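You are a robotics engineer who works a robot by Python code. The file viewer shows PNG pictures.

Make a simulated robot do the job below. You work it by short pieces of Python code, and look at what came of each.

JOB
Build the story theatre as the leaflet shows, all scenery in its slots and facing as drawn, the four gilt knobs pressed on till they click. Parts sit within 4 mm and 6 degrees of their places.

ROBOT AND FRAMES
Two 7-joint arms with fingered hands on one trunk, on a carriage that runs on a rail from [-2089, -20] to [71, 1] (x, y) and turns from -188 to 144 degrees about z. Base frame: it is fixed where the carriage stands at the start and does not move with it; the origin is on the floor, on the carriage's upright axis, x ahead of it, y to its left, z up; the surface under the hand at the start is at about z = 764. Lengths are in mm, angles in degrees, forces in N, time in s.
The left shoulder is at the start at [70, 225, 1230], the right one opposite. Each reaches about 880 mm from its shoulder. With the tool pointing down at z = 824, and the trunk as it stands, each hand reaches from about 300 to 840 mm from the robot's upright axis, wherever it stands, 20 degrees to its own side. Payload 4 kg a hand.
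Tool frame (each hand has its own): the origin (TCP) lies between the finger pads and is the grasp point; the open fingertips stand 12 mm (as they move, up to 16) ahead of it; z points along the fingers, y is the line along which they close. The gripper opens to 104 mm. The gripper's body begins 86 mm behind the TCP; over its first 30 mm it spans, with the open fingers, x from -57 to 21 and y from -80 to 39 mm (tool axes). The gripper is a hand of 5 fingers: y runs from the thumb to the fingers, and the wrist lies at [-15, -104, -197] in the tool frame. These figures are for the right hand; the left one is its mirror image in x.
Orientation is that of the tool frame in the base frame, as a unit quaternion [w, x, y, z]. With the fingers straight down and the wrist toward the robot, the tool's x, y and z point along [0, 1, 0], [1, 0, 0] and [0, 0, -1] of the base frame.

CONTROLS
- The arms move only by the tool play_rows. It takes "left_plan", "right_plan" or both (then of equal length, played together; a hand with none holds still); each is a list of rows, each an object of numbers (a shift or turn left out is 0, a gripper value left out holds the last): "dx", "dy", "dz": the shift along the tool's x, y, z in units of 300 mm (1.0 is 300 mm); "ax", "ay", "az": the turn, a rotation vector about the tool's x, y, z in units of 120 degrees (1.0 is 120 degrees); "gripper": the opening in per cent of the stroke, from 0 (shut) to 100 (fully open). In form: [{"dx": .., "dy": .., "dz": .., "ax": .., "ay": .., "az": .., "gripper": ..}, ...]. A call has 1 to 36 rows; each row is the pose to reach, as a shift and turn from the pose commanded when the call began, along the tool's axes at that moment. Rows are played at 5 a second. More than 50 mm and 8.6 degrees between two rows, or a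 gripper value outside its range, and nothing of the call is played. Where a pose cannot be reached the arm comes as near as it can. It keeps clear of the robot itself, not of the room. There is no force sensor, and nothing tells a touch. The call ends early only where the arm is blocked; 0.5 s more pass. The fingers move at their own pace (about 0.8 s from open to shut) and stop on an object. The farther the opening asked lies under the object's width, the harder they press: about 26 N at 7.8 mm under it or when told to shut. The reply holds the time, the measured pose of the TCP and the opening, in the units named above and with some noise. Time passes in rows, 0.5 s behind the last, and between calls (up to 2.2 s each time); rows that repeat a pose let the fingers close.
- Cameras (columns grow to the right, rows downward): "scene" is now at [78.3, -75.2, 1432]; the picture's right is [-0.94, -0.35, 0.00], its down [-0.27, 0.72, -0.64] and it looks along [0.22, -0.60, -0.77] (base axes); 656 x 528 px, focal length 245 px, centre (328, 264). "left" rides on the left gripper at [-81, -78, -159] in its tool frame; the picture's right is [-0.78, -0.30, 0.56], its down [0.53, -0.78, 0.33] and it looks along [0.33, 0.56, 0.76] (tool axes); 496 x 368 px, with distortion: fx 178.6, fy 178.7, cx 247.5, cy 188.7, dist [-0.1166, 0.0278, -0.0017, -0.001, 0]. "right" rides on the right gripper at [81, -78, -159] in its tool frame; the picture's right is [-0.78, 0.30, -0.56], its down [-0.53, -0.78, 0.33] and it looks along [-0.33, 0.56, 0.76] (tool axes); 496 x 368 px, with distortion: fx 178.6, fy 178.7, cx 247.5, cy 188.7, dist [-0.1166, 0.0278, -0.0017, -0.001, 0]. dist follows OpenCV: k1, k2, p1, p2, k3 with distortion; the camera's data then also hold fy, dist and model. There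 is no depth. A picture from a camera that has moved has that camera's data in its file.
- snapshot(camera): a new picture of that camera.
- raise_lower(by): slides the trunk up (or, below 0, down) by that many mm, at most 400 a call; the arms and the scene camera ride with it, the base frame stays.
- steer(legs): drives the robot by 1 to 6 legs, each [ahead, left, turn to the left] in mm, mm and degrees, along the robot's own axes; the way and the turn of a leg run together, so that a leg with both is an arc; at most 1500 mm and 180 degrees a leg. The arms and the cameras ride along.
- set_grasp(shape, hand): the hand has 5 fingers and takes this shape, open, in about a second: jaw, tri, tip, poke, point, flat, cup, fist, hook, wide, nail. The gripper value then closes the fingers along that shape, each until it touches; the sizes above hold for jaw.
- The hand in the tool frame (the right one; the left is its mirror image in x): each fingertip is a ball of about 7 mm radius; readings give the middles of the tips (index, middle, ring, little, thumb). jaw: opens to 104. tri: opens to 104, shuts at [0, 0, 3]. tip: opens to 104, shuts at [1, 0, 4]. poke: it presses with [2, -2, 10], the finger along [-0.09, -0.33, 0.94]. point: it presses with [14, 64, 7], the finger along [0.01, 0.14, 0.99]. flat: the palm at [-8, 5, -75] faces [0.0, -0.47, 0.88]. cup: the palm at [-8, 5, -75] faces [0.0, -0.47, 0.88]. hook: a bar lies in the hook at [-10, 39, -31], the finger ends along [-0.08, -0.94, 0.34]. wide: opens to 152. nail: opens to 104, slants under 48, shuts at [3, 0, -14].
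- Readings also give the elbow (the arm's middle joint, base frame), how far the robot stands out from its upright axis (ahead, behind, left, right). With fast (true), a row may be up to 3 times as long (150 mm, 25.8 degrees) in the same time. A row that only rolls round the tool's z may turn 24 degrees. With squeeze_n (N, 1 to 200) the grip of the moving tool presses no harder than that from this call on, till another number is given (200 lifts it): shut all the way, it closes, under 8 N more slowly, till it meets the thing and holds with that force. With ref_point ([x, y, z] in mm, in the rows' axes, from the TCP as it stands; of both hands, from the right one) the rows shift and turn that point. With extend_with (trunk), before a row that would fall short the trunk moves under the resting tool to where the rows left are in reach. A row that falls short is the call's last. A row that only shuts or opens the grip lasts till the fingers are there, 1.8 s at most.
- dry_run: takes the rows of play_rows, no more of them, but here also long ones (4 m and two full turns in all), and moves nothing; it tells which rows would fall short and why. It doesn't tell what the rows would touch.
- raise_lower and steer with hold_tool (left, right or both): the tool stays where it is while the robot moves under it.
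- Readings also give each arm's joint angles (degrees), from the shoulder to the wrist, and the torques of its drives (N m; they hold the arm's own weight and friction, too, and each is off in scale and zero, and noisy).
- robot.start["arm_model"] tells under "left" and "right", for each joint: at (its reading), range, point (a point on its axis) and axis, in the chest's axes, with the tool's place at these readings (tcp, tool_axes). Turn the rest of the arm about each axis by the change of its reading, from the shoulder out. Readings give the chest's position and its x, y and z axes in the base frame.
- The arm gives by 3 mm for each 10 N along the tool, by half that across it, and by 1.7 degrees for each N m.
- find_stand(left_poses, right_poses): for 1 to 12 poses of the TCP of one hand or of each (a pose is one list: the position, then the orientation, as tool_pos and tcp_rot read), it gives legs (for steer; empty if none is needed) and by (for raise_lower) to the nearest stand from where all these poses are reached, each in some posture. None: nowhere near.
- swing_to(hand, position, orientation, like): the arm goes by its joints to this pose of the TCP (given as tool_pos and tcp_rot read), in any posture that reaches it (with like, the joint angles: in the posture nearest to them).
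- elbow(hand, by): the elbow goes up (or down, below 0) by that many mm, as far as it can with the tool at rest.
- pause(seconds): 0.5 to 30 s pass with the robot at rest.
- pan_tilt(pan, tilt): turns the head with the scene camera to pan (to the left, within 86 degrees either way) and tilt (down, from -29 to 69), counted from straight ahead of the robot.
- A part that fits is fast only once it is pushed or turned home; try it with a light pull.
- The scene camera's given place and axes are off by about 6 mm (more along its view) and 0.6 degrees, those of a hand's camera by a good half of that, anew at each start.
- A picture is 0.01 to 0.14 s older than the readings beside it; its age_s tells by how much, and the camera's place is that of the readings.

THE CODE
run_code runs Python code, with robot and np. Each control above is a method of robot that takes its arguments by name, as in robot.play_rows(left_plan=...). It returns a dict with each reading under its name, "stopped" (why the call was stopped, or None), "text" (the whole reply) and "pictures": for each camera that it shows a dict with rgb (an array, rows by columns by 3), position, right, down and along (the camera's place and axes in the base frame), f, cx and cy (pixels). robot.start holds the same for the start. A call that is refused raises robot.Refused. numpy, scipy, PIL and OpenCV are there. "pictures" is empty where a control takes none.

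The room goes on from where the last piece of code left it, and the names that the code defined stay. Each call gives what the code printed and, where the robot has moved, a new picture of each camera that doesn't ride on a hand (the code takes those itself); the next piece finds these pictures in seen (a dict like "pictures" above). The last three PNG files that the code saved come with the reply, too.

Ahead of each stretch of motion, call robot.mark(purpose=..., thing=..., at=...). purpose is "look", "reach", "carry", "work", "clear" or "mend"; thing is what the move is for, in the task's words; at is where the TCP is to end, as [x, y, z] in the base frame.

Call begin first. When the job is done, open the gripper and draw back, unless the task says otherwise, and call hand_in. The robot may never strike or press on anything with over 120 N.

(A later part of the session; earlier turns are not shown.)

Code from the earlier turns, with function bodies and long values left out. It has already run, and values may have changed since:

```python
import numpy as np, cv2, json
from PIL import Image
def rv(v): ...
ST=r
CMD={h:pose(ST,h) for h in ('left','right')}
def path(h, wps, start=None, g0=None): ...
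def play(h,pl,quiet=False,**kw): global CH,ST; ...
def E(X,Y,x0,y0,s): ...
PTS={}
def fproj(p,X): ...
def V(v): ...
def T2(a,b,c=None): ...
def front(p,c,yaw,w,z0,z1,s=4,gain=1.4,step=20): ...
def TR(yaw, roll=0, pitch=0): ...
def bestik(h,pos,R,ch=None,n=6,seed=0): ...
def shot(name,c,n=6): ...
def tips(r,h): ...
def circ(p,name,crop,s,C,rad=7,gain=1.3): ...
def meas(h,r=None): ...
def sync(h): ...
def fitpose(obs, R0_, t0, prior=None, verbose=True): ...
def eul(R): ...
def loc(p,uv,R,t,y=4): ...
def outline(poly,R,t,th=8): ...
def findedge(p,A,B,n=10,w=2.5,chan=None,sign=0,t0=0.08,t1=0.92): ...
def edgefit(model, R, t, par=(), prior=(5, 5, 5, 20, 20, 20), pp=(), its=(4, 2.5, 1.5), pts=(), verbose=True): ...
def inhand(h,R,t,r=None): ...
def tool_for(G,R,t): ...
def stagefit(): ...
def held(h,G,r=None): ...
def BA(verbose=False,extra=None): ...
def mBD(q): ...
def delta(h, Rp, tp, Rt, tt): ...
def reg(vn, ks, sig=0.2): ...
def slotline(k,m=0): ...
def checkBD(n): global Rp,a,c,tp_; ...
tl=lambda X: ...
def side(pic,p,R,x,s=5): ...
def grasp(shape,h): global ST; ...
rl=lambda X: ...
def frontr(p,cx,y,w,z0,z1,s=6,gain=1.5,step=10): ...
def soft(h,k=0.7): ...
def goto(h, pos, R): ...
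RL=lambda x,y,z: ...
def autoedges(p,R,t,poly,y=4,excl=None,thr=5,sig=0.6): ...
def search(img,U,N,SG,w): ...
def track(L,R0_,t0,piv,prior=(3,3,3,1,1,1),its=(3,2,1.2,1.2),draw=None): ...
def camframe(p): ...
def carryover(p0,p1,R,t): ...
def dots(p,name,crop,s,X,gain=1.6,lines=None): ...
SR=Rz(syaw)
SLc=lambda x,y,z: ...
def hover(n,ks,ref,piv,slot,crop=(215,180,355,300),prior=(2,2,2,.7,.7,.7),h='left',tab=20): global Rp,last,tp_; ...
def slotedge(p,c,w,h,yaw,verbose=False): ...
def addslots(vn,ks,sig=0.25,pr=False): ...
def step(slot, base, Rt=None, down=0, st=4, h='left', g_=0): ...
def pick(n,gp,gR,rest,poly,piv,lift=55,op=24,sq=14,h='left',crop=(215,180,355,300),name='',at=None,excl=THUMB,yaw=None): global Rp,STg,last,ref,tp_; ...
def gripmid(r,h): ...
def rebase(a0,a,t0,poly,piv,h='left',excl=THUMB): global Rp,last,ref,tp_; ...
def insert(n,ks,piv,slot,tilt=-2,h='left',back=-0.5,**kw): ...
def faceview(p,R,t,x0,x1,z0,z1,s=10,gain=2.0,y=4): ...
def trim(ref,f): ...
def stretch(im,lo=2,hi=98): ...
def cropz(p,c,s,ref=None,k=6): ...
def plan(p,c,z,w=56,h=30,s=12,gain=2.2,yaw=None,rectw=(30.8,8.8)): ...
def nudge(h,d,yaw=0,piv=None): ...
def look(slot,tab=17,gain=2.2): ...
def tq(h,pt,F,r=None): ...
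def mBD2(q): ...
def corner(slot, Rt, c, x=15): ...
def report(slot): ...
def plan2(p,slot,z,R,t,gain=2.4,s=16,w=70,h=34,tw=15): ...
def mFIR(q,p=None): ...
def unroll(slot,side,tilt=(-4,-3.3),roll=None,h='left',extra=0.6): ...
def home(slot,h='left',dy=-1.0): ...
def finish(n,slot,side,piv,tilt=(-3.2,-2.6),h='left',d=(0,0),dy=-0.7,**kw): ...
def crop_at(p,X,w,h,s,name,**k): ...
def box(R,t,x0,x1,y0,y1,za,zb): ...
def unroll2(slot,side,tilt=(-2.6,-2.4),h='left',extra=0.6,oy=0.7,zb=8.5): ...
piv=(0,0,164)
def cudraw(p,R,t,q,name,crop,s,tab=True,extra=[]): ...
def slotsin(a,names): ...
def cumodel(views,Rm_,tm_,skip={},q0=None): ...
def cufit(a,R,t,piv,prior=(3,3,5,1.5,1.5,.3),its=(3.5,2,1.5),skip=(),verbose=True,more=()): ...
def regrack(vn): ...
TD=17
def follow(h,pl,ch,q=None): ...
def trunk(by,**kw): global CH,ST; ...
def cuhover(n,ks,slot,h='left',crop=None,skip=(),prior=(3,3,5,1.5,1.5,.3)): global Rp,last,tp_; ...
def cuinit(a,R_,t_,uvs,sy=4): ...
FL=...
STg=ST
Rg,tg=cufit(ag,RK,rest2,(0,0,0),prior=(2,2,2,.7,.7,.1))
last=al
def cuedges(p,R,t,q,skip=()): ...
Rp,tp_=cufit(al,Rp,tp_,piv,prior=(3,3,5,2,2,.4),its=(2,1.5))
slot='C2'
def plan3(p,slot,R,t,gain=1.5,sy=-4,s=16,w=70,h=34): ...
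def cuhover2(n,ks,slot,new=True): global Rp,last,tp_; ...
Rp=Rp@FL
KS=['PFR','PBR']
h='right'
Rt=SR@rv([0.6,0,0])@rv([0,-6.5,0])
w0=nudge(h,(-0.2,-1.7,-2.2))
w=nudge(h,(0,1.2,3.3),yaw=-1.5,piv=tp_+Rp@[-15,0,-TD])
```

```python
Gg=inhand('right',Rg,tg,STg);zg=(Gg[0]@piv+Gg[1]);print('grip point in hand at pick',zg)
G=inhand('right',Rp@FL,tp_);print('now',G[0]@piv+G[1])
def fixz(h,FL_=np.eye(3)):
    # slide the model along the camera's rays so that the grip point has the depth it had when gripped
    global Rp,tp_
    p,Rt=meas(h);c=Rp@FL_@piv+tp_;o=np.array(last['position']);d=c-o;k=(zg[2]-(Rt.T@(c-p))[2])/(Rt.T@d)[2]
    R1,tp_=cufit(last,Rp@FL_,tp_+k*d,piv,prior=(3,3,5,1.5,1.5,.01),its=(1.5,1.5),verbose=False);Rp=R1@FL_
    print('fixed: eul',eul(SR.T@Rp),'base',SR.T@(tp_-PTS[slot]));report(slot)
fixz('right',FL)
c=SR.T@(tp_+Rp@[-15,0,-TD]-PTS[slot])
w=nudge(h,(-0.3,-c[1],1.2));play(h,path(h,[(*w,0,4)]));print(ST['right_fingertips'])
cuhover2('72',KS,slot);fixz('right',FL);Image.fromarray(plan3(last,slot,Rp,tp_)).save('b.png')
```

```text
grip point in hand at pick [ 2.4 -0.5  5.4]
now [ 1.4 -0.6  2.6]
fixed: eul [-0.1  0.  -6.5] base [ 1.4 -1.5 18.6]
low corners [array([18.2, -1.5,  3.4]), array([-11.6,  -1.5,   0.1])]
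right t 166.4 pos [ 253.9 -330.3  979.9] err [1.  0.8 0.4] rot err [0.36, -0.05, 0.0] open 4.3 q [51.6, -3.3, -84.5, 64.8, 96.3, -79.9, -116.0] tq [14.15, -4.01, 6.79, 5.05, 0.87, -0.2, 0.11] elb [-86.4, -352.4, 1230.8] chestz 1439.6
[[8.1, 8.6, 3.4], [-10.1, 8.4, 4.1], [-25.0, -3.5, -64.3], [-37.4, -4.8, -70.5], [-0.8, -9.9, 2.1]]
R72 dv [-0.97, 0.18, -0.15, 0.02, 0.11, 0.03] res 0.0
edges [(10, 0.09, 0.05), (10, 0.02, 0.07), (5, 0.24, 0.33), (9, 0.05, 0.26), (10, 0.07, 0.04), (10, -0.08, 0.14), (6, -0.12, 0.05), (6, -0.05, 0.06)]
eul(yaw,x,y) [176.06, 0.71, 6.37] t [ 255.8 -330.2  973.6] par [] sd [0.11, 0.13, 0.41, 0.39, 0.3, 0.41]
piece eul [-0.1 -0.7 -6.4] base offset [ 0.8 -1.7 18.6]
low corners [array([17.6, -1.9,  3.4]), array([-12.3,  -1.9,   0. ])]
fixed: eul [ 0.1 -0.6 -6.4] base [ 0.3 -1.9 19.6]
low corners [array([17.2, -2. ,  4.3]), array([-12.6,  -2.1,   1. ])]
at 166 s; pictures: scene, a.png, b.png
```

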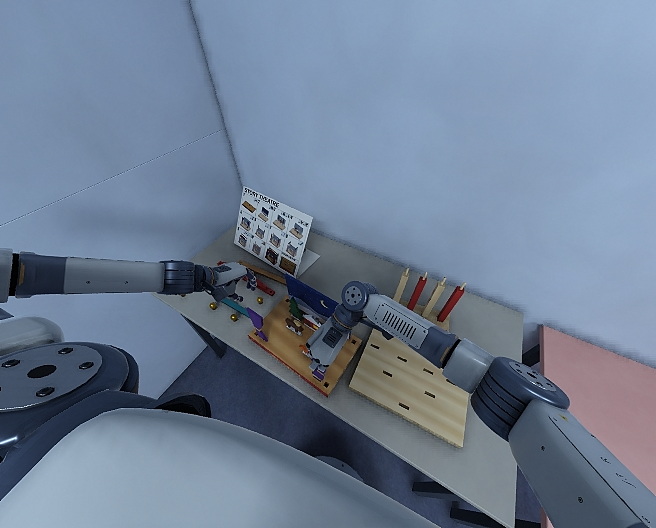

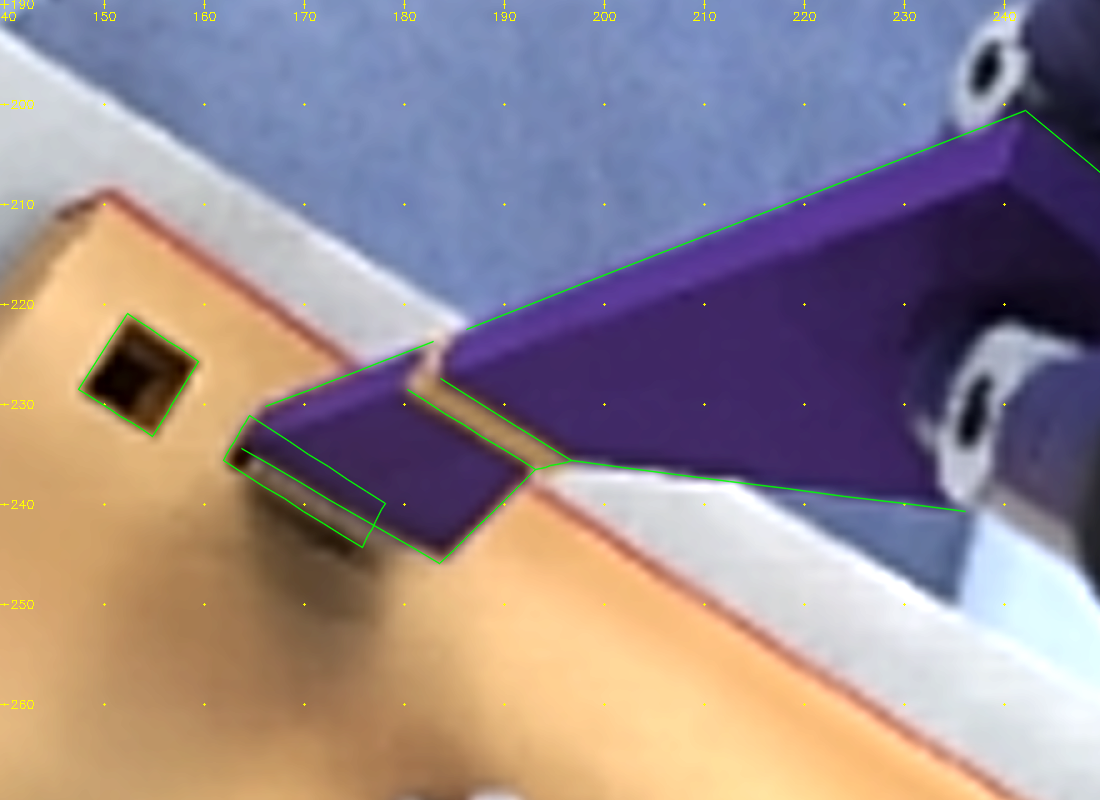

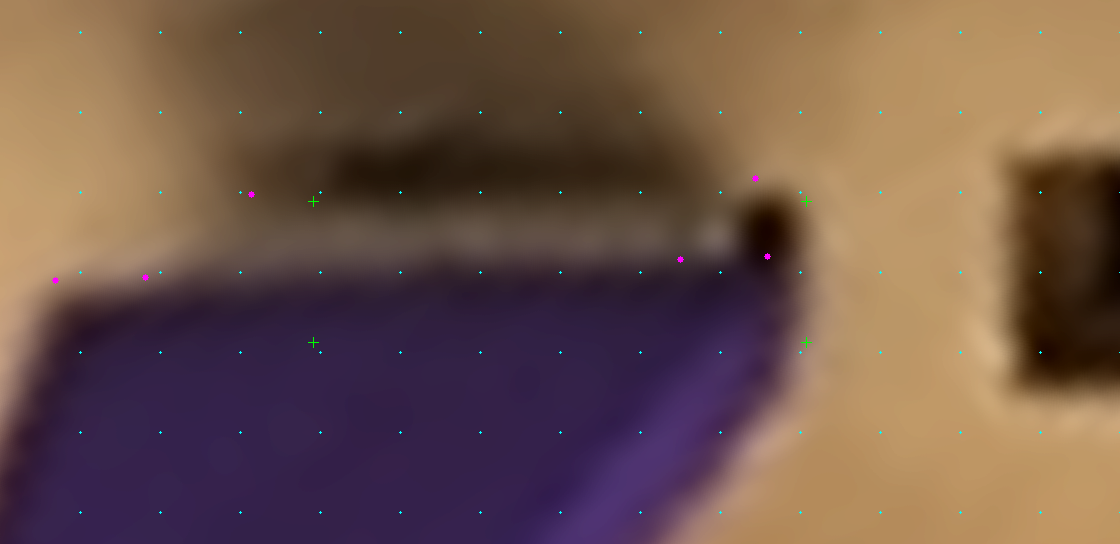

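```python
w=nudge(h,(0,0,3.0));play(h,path(h,[(*w,0,4)]));print(ST['right_fingertips'])
cuhover2('73',KS,slot);fixz('right',FL);Image.fromarray(plan3(last,slot,Rp,tp_)).save('b.png')
```

```text
right t 167.0 pos [ 253.7 -329.   984.6] err [0.8 2.1 2.1] rot err [0.23, 0.06, 0.1] open 4.3 q [51.7, -3.1, -84.4, 65.7, 96.3, -79.9, -115.3] tq [13.84, -3.93, 6.5, 4.99, 0.83, -0.08, 0.12] elb [-89.0, -357.4, 1232.0] chestz 1439.6
[[10.0, 7.4, 3.5], [-9.8, 8.4, 4.1], [-25.0, -3.5, -64.3], [-37.4, -4.8, -70.5], [-0.8, -9.9, 2.1]]
R73 dv [-0.83, 0.32, -0.1, 0.04, 0.1, 0.03] res 0.06
edges [(10, 0.05, 0.05), (10, 0.02, 0.04), (5, 0.02, 0.31), (9, 0.13, 0.18), (10, 0.04, 0.02), (10, -0.03, 0.15), (6, -0.06, 0.04), (6, 0.03, 0.04)]
eul(yaw,x,y) [177.77, 1.25, 5.82] t [ 253.9 -330.3  979.1] par [] sd [0.1, 0.13, 0.38, 0.33, 0.24, 0.29]
piece eul [ 1.6 -1.2 -5.8] base offset [-2.6 -2.9 23.9]
low corners [array([14. , -2.8,  8.5]), array([-15.8,  -3.7,   5.5])]
fixed: eul [ 1.6 -1.3 -5.8] base [-2.6 -2.9 23.8]
low corners [array([14.1, -2.8,  8.4]), array([-15.8,  -3.7,   5.4])]
at 167 s; pictures: scene, a.png, b.png
```

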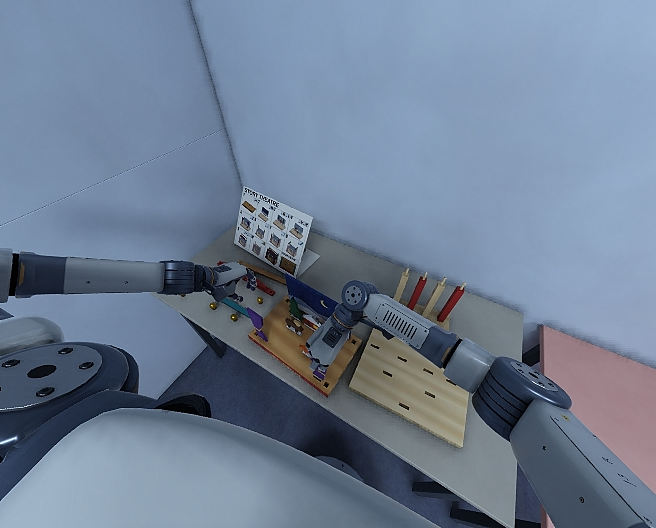

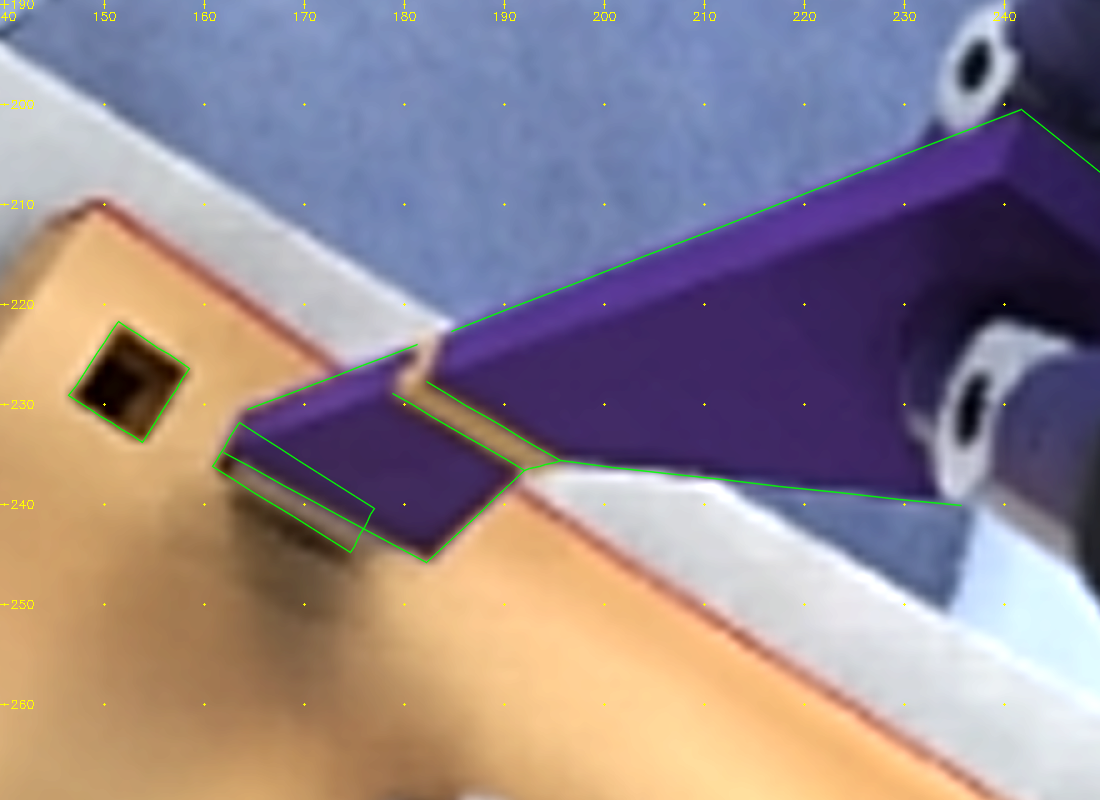

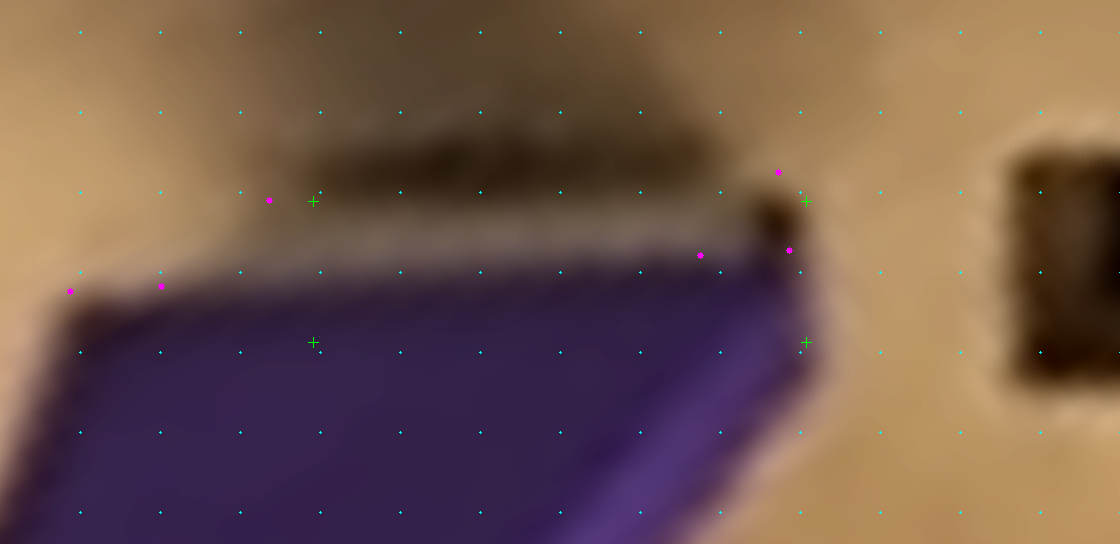

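```python
Rt=SR@rv([-0.8,0,0])@rv([0,-6.3,0])
w=delta(h,Rp,tp_,Rt,corner(slot,Rt,(-12.5,0,2.3),-15));print(w[0]-CMD[h][0])
play(h,path(h,[(w[0]+[0,0,2.5],w[1],0,5),(*w,0,4)]));print(ST['right_fingertips'])
cuhover2('74',KS,slot);fixz('right',FL);Image.fromarray(plan3(last,slot,Rp,tp_)).save('b.png')
```

```text
[ 2.   2.2 -3.1]
right t 167.9 pos [ 257.8 -327.8  981.4] err [2.9 1.1 2. ] rot err [0.24, 0.14, 0.11] open 3.9 q [51.0, -2.8, -84.2, 65.9, 96.0, -78.7, -114.6] tq [13.28, -4.53, 6.55, 5.15, 0.92, -0.11, 0.05] elb [-89.3, -351.2, 1228.9] chestz 1439.6
[[9.2, 7.4, 4.4], [-9.8, 8.4, 4.1], [-25.0, -3.5, -64.3], [-37.4, -4.8, -70.5], [-0.8, -9.9, 2.1]]
R74 dv [-0.46, -0.06, -0.14, -0.01, 0.06, 0.01] res 0.06
edges [(10, 0.05, 0.04), (10, 0.0, 0.06), (5, 0.07, 0.22), (9, 0.06, 0.24), (10, 0.04, 0.03), (10, -0.05, 0.21), (6, -0.07, 0.05), (6, 0.01, 0.05)]
eul(yaw,x,y) [175.46, 0.88, 6.6] t [ 256.6 -328.   974.9] par [] sd [0.11, 0.13, 0.41, 0.35, 0.25, 0.34]
piece eul [-0.7 -0.9 -6.6] base offset [ 2.  -0.1 19.9]
low corners [array([18.8, -0.6,  4.8]), array([-11. ,  -0.3,   1.3])]
fixed: eul [-0.6 -0.8 -6.6] base [ 1.8 -0.2 20.3]
low corners [array([18.7, -0.6,  5.2]), array([-11.1,  -0.3,   1.7])]
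at 168 s; pictures: scene, a.png, b.png
```

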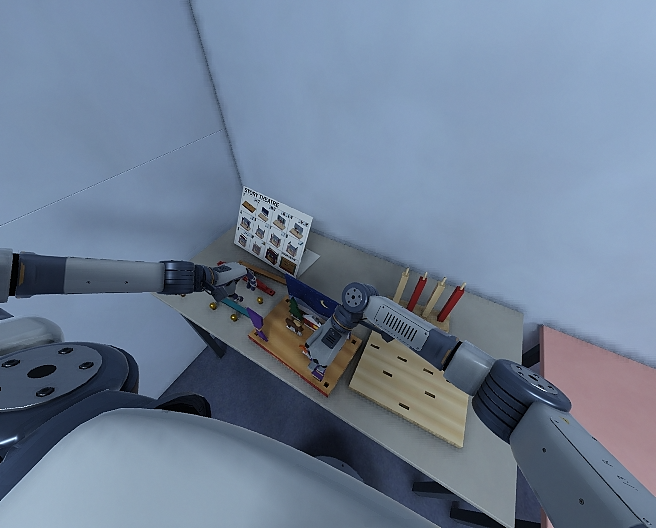

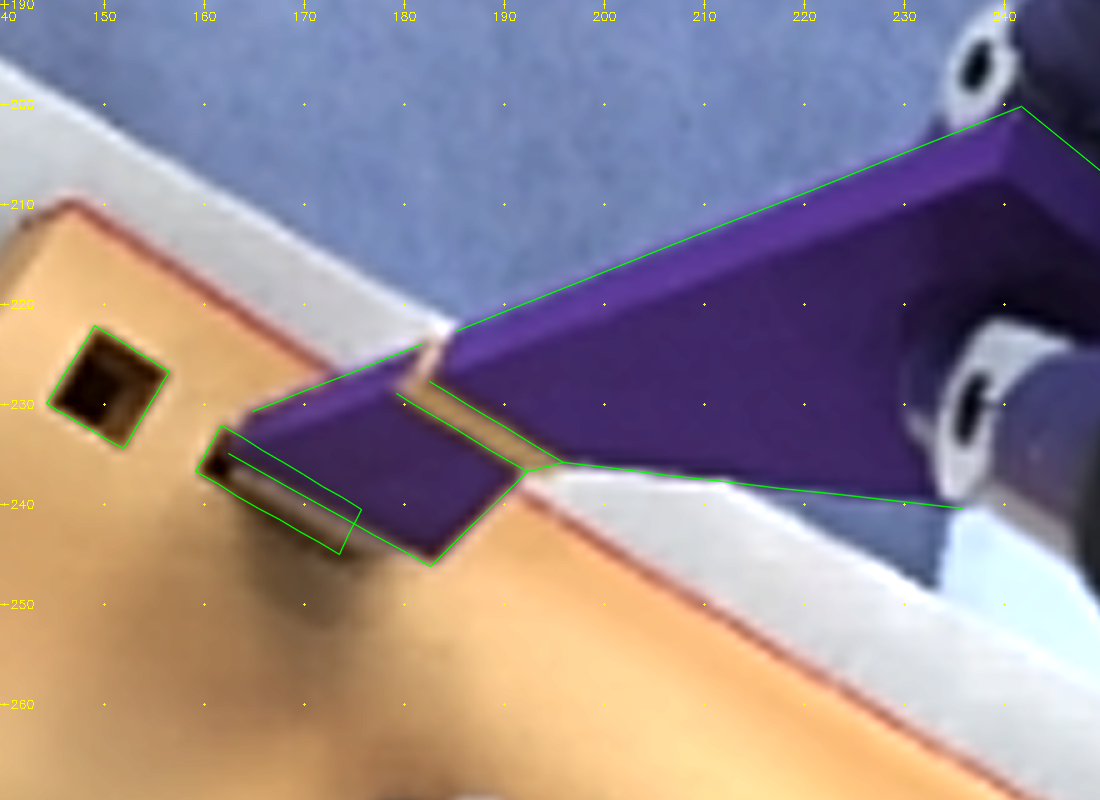

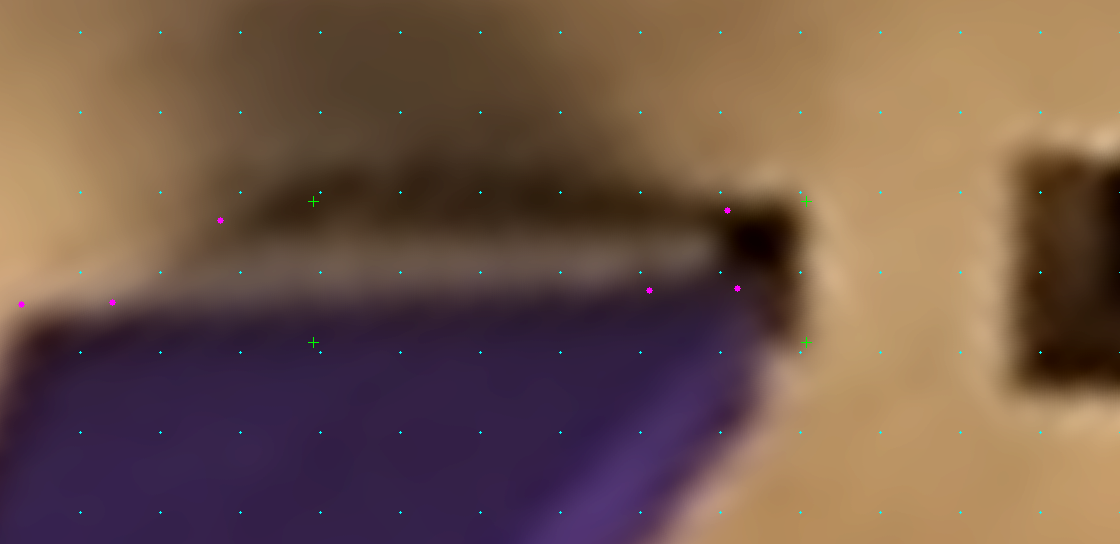

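```python
w=nudge(h,(-1.0,0.15,-4.4));play(h,path(h,[(*w,0,2.4)]));print(ST['right_fingertips'])
cuhover2('75',KS,slot);fixz('right',FL);Image.fromarray(plan3(last,slot,Rp,tp_)).save('b.png')
```

```text
right t 168.7 pos [ 254.1 -326.5  976.6] err [0.2 2.2 1.6] rot err [0.02, 0.15, 0.08] open 3.7 q [50.7, -2.6, -84.2, 65.7, 95.8, -78.5, -115.1] tq [12.52, -3.57, 5.52, 4.27, 0.57, 0.03, 0.05] elb [-92.4, -349.4, 1227.3] chestz 1439.7
[[8.1, 8.0, 2.7], [-9.8, 8.4, 4.1], [-25.0, -3.5, -64.3], [-37.4, -4.8, -70.5], [0.1, -10.2, 3.1]]
R75 dv [-1.34, 0.09, -0.21, 0.0, 0.14, 0.03] res 0.06
edges [(10, 0.1, 0.06), (10, -0.01, 0.08), (5, 0.19, 0.32), (9, 0.03, 0.52), (10, 0.07, 0.05), (10, -0.04, 0.12), (6, -0.05, 0.05), (6, -0.01, 0.04)]
eul(yaw,x,y) [174.54, 0.51, 6.86] t [ 254.3 -328.4  971.7] par [] sd [0.11, 0.13, 0.41, 0.35, 0.25, 0.31]
piece eul [-1.6 -0.5 -6.9] base offset [ 0.5  0.  16.9]
low corners [array([17.4, -0.6,  1.8]), array([-12.4,   0.2,  -1.8])]
fixed: eul [-1.8 -0.6 -6.8] base [ 0.7  0.2 16.2]
low corners [array([17.6, -0.5,  1.1]), array([-12.1,   0.4,  -2.4])]
at 169 s; pictures: scene, a.png, b.png
```

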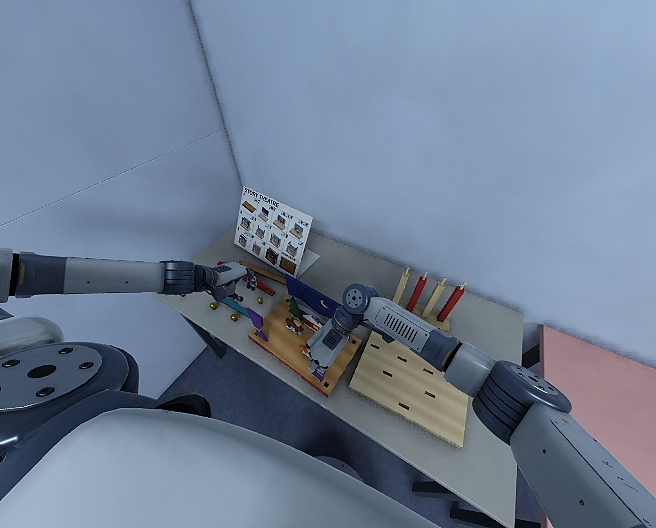

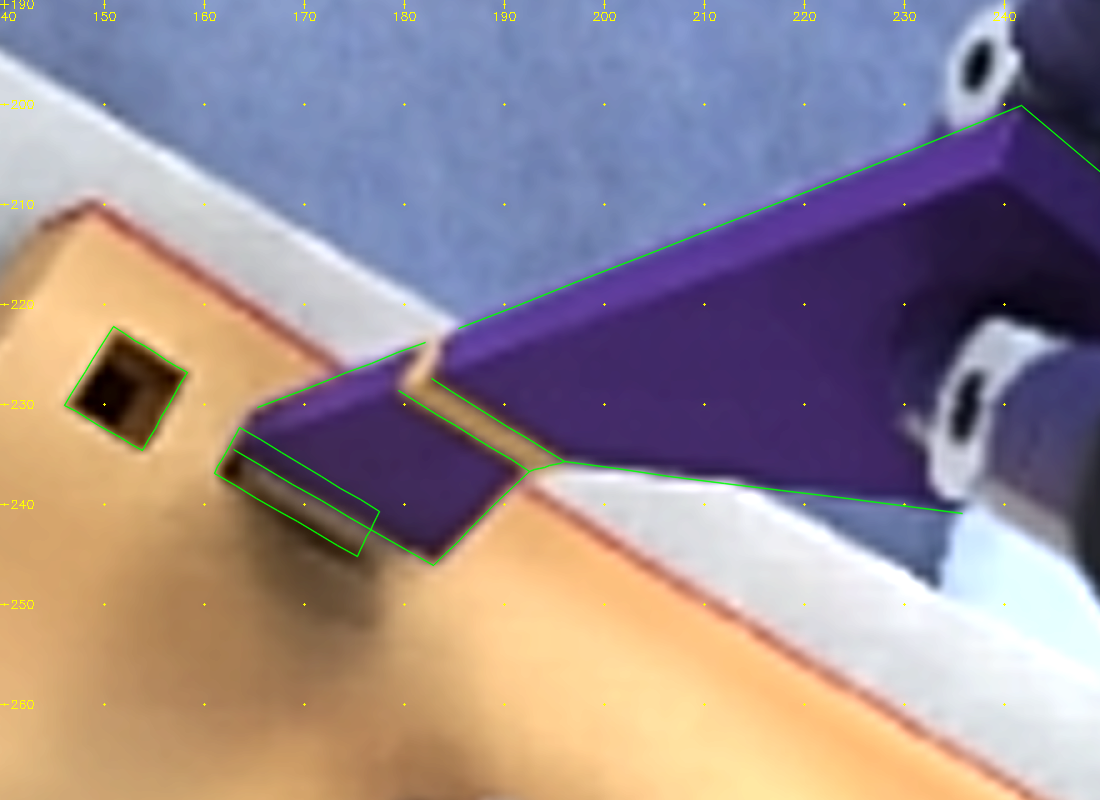

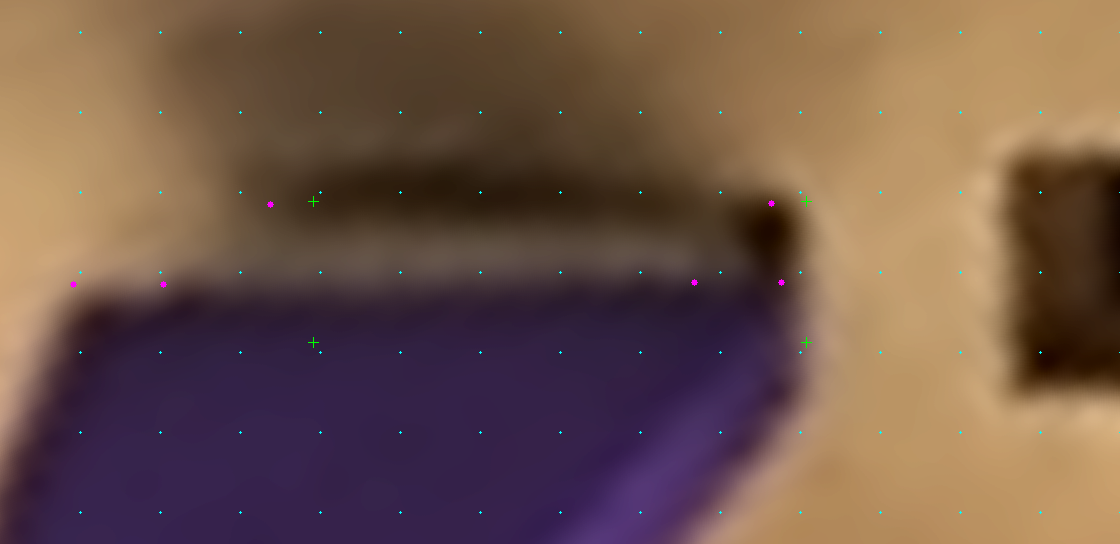

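```python
Ra=SR@rv([-0.4,0,0])@rv([0,-6.8,0])
w=delta(h,Rp,tp_,Ra,corner(slot,Ra,(-16.0,0,-3.4),-15));print(w[0]-CMD[h][0])
play(h,path(h,[(w[0]+[0,0,1.6],w[1],0,5),(*w,0,4)]));print(ST['right_fingertips'])
cuhover2('76',KS,slot);fixz('right',FL);Image.fromarray(plan3(last,slot,Rp,tp_)).save('b.png')
```

```text
[-4.  -0.9 -1. ]
right t 169.3 pos [ 251.1 -329.7  976.8] err [ 1.2 -0.1  2.8] rot err [0.16, -0.38, -0.07] open 3.8 q [50.8, -2.6, -84.1, 65.0, 96.3, -79.7, -117.4] tq [12.7, -4.53, 5.46, 3.82, 0.67, -0.12, 0.03] elb [-89.9, -349.8, 1227.0] chestz 1439.6
[[8.1, 8.0, 2.7], [-9.8, 8.4, 4.1], [-25.0, -3.5, -64.3], [-37.4, -4.8, -70.5], [0.1, -10.2, 3.1]]
R76 dv [-0.55, -0.14, -0.2, -0.02, 0.07, 0.01] res 0.09
edges [(10, 0.1, 0.06), (10, 0.02, 0.05), (5, 0.11, 0.38), (9, 0.03, 0.22), (10, 0.07, 0.02), (10, -0.03, 0.12), (6, -0.1, 0.03), (6, -0.02, 0.06)]
eul(yaw,x,y) [176.04, 0.14, 7.78] t [ 250.4 -329.5  970.8] par [] sd [0.11, 0.13, 0.38, 0.36, 0.28, 0.36]
piece eul [-0.1 -0.1 -7.8] base offset [-0.7  0.3 16.3]
low corners [array([16.4,  0.2,  1.5]), array([-13.3,   0.3,  -2.6])]
fixed: eul [-0.1 -0.1 -7.8] base [-0.8  0.3 16.4]
low corners [array([16.4,  0.2,  1.6]), array([-13.3,   0.3,  -2.5])]
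at 169 s; pictures: scene, a.png, b.png
```

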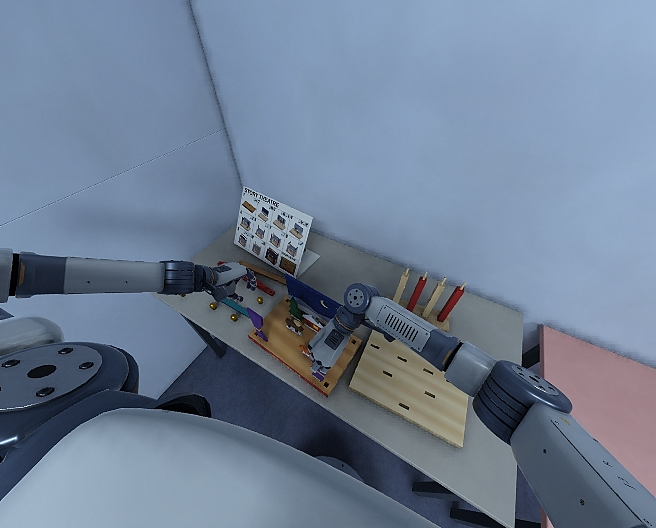

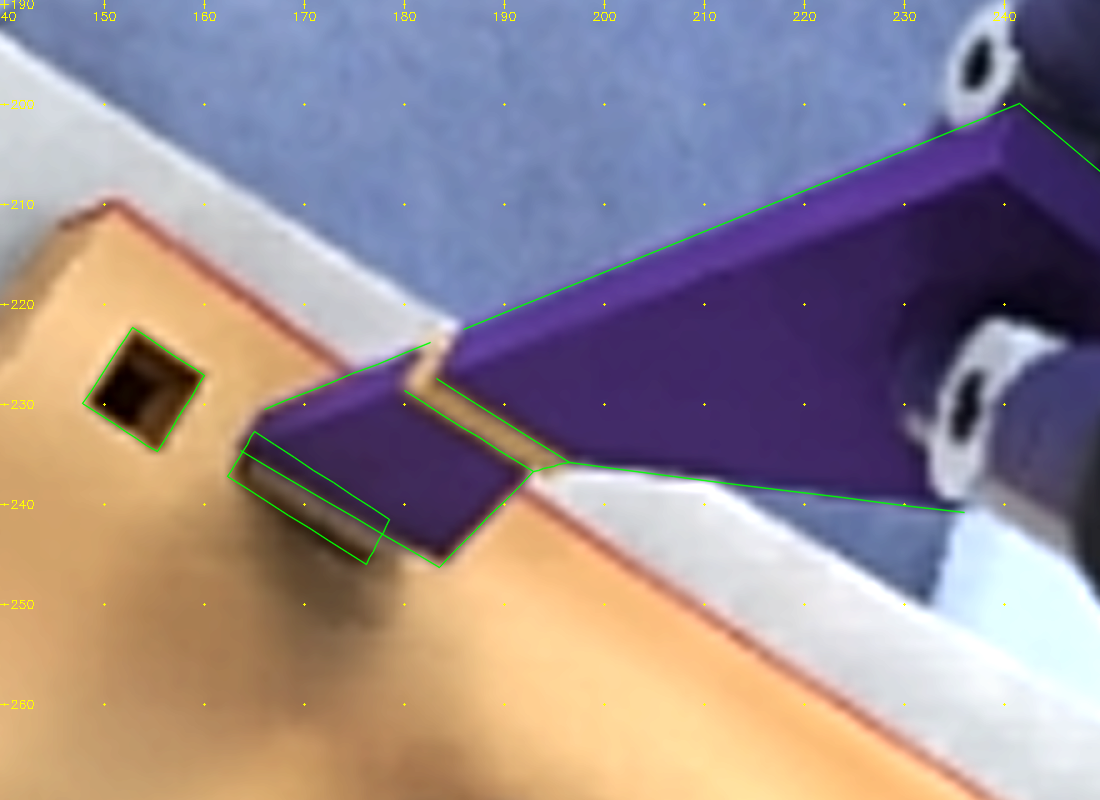

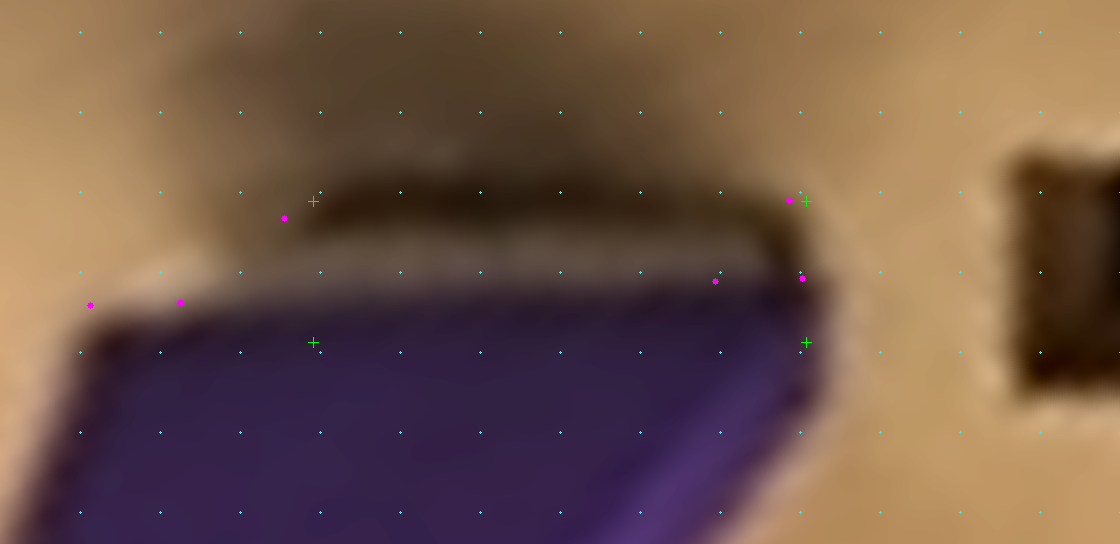

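```python
c0=tp_+Rp@[-15,0,-TD];Ry=SR@rv([0,1.8,0])@SR.T;p,R=CMD[h]
p1=c0+Ry@(p-c0)+SR@[-2.6,0,1.5];R1=Ry@R
play(h,path(h,[(p1,R1,0,6),(p1+SR@[-0.6,0,-3.0],R1,0,4)]));print(ST['right_fingertips'])
cuhover2('77',KS,slot);fixz('right',FL);Image.fromarray(plan3(last,slot,Rp,tp_)).save('b.png')
```

```text
right t 170.2 pos [ 254.2 -329.1  976.5] err [1.7 0.7 3.7] rot err [0.19, -0.21, -0.1] open 3.8 q [51.3, -4.3, -84.5, 63.0, 96.3, -80.9, -116.2] tq [12.39, -3.78, 5.09, 3.87, 0.42, 0.03, 0.08] elb [-78.0, -348.6, 1229.1] chestz 1439.7
[[8.1, 8.0, 2.7], [-9.8, 8.4, 4.1], [-25.0, -3.5, -64.3], [-37.4, -4.8, -70.5], [-0.1, -10.0, 2.3]]
R77 dv [-0.36, 0.53, 0.02, 0.06, 0.04, 0.03] res 0.12
edges [(10, 0.06, 0.07), (10, 0.04, 0.07), (5, 0.07, 0.25), (9, 0.06, 0.15), (10, 0.08, 0.02), (10, -0.06, 0.07), (6, -0.12, 0.06), (6, -0.02, 0.04)]
eul(yaw,x,y) [175.79, 0.42, 6.89] t [ 253.3 -329.   971.2] par [] sd [0.1, 0.12, 0.38, 0.34, 0.27, 0.36]
piece eul [-0.4 -0.4 -6.9] base offset [-0.4  0.1 16.3]
low corners [array([16.6, -0.1,  1.2]), array([-13.2,   0. ,  -2.4])]
fixed: eul [-0.5 -0.5 -6.9] base [-0.2  0.2 15.9]
low corners [array([16.7, -0.1,  0.8]), array([-13.1,   0.1,  -2.7])]
at 170 s; pictures: scene, a.png, b.png
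```

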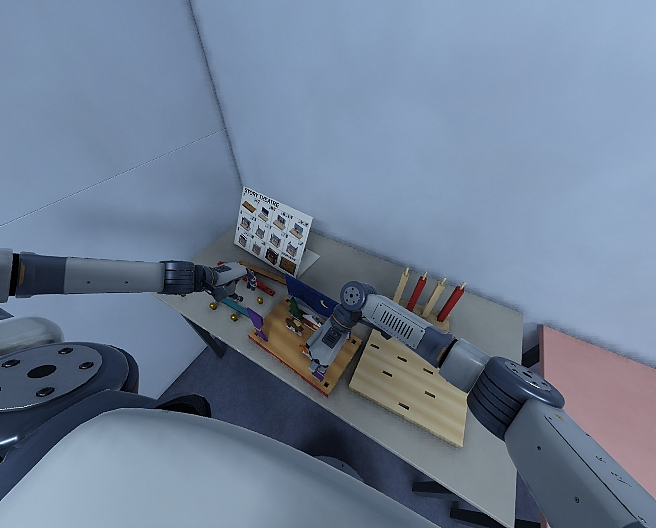

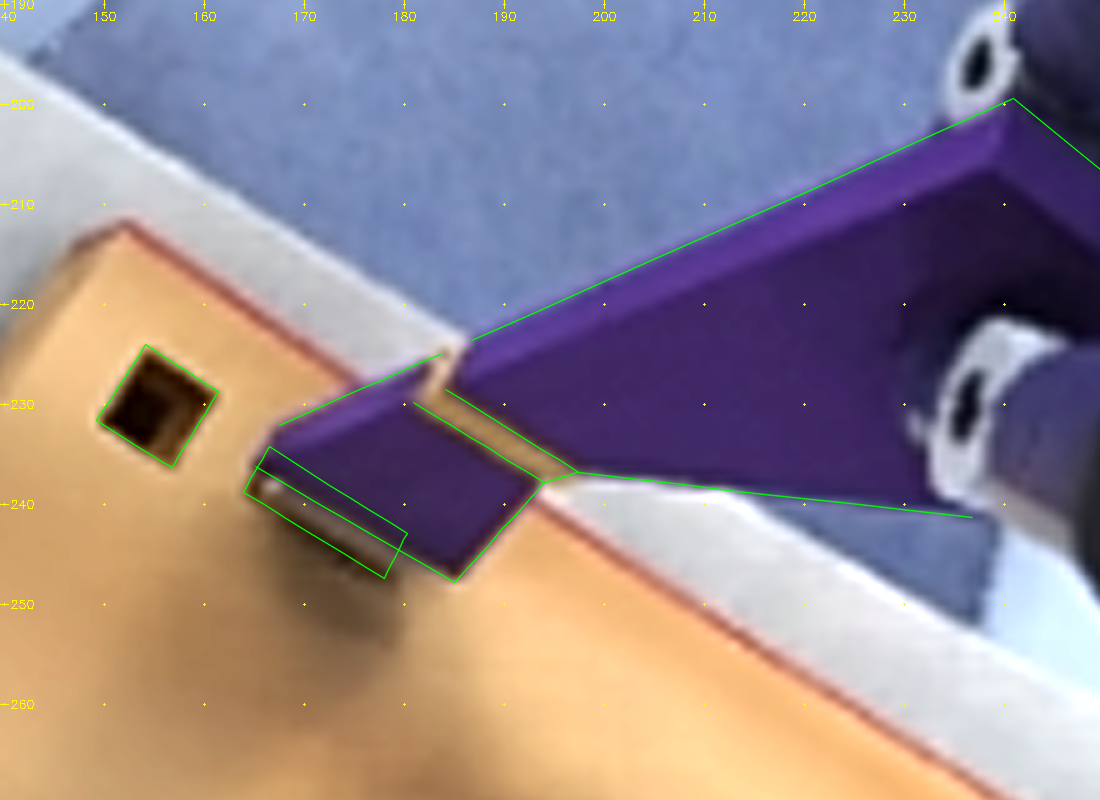

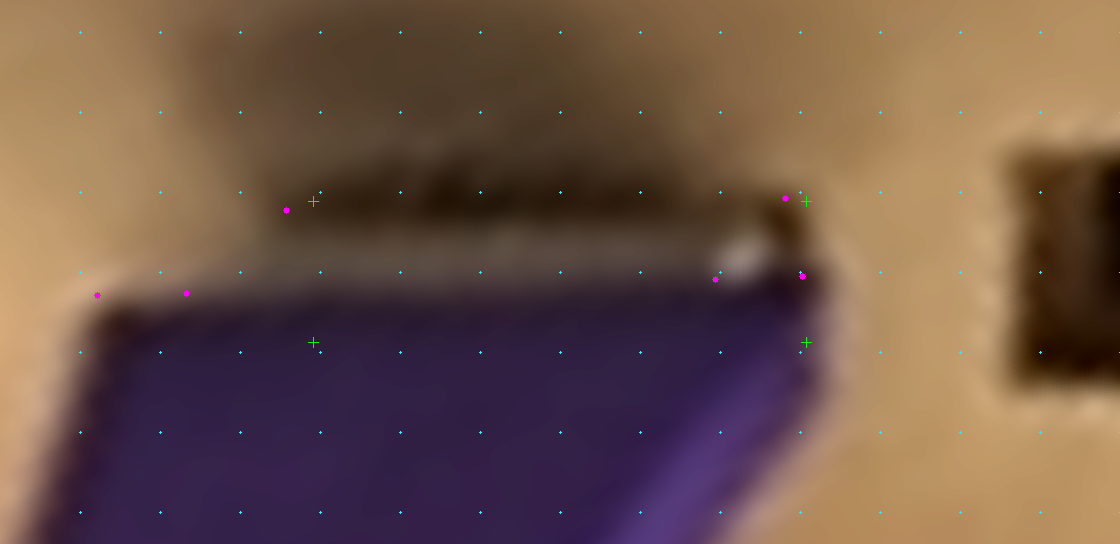

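```python
Ry=SR@rv([0,2.2,0])@SR.T;p,R=CMD[h]
play(h,path(h,[(p+[0,0,3.6],Ry@R,0,6)]));print(ST['right_fingertips'])
cuhover2('78',KS,slot);fixz('right',FL);Image.fromarray(plan3(last,slot,Rp,tp_)).save('b.png')
```

```text
right t 170.7 pos [ 255.1 -329.7  977.8] err [2.6 0.1 1.4] rot err [0.21, -0.1, -0.11] open 3.8 q [52.0, -5.6, -84.9, 61.6, 96.3, -82.2, -114.5] tq [13.9, -4.86, 5.73, 4.11, 0.82, -0.36, 0.18] elb [-74.9, -351.8, 1234.5] chestz 1439.2
[[8.1, 8.0, 2.7], [-9.8, 8.4, 4.1], [-25.0, -3.5, -64.3], [-37.4, -4.8, -70.5], [0.1, -9.5, 3.9]]
R78 dv [-0.74, -0.26, -0.23, -0.04, 0.1, 0.01] res 0.16
edges [(10, 0.1, 0.03), (10, 0.02, 0.07), (5, -0.03, 0.66), (10, 0.01, 0.29), (10, 0.09, 0.03), (10, -0.05, 0.06), (6, -0.1, 0.05), (6, -0.0, 0.04)]
eul(yaw,x,y) [175.84, 0.02, 5.66] t [ 254.2 -329.5  974.3] par [] sd [0.1, 0.12, 0.38, 0.31, 0.25, 0.33]
piece eul [-0.3 -0.  -5.7] base offset [-3.   0.8 19. ]
low corners [array([13.6,  0.7,  3.6]), array([-16.2,   0.8,   0.6])]
fixed: eul [-0.7 -0.2 -5.6] base [-2.2  1.2 17.2]
low corners [array([14.4,  1. ,  1.8]), array([-15.5,   1.3,  -1.2])]
at 171 s; pictures: scene, a.png, b.png
```

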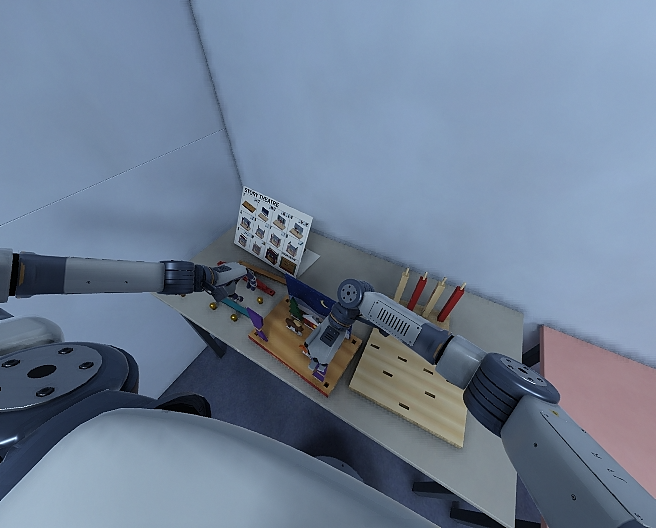

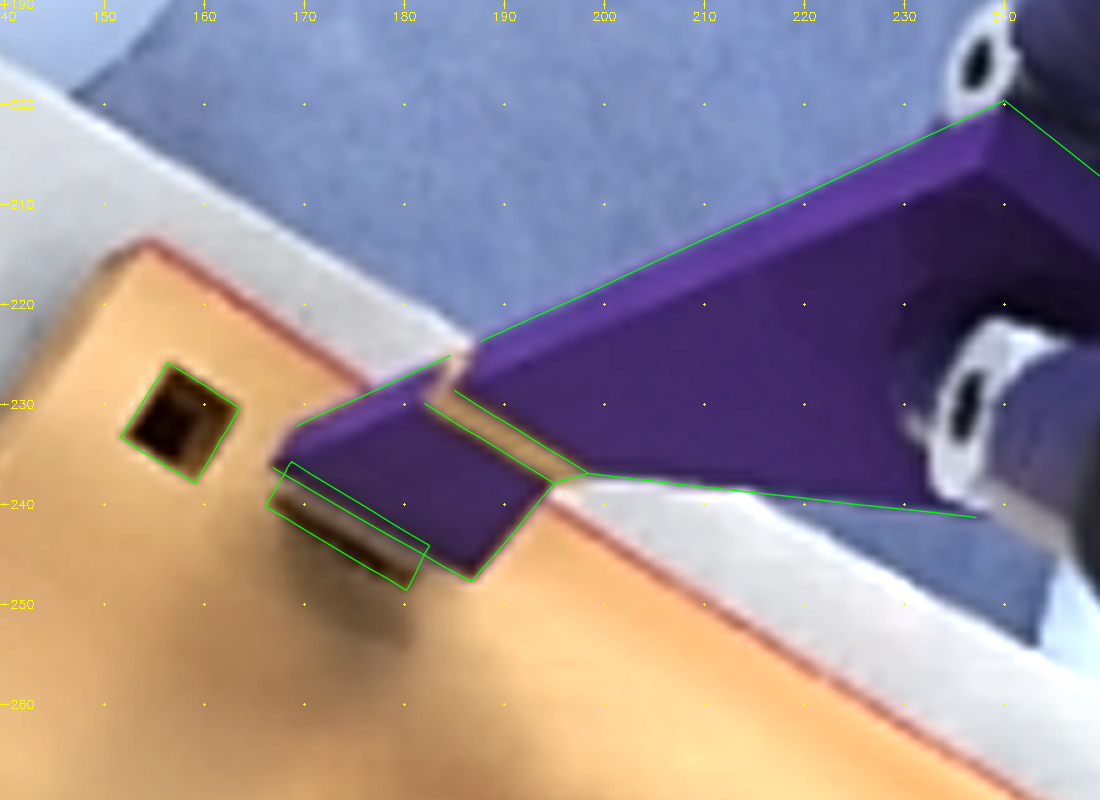

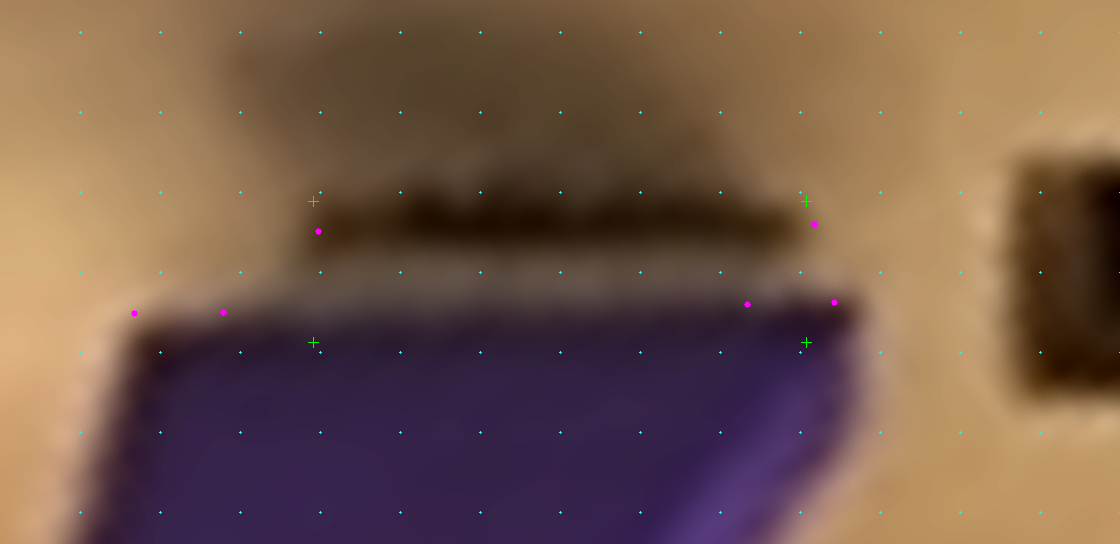

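```python
w=nudge(h,(0,-0.7,-5.5));play(h,path(h,[(*w,0,2.8)]));print(ST['right_fingertips'])
cuhover2('79',KS,slot);fixz('right',FL);Image.fromarray(plan3(last,slot,Rp,tp_)).save('b.png')
```

```text
right t 171.4 pos [ 254.4 -328.8  971.8] err [2.  1.7 0.9] rot err [0.09, -0.1, -0.12] open 3.8 q [51.5, -5.9, -85.1, 60.7, 96.0, -82.0, -115.4] tq [13.28, -5.1, 5.94, 4.38, 0.82, -0.24, 0.07] elb [-71.8, -348.9, 1233.0] chestz 1439.3
[[9.2, 7.6, 4.7], [-9.8, 8.4, 4.1], [-25.0, -3.5, -64.3], [-37.4, -4.8, -70.5], [0.1, -9.5, 3.9]]
R79 dv [-0.8, 0.12, -0.14, 0.01, 0.09, 0.02] res 0.02
edges [(10, 0.16, 0.09), (10, -0.0, 0.07), (4, 0.26, 0.28), (10, 0.07, 0.28), (10, 0.13, 0.04), (10, -0.19, 0.18), (6, -0.14, 0.06), (6, -0.07, 0.06)]
eul(yaw,x,y) [175.27, 0.38, 6.07] t [ 254.6 -329.1  966.6] par [] sd [0.12, 0.13, 0.41, 0.38, 0.33, 0.51]
piece eul [-0.9 -0.4 -6.1] base offset [-1.4  0.1 11.5]
low corners [array([15.3, -0.3, -3.8]), array([-14.6,   0.1,  -7. ])]
fixed: eul [-1.  -0.4 -6.1] base [-1.3  0.1 11.2]
low corners [array([15.4, -0.3, -4.1]), array([-14.4,   0.2,  -7.3])]
at 171 s; pictures: scene, a.png, b.png
```

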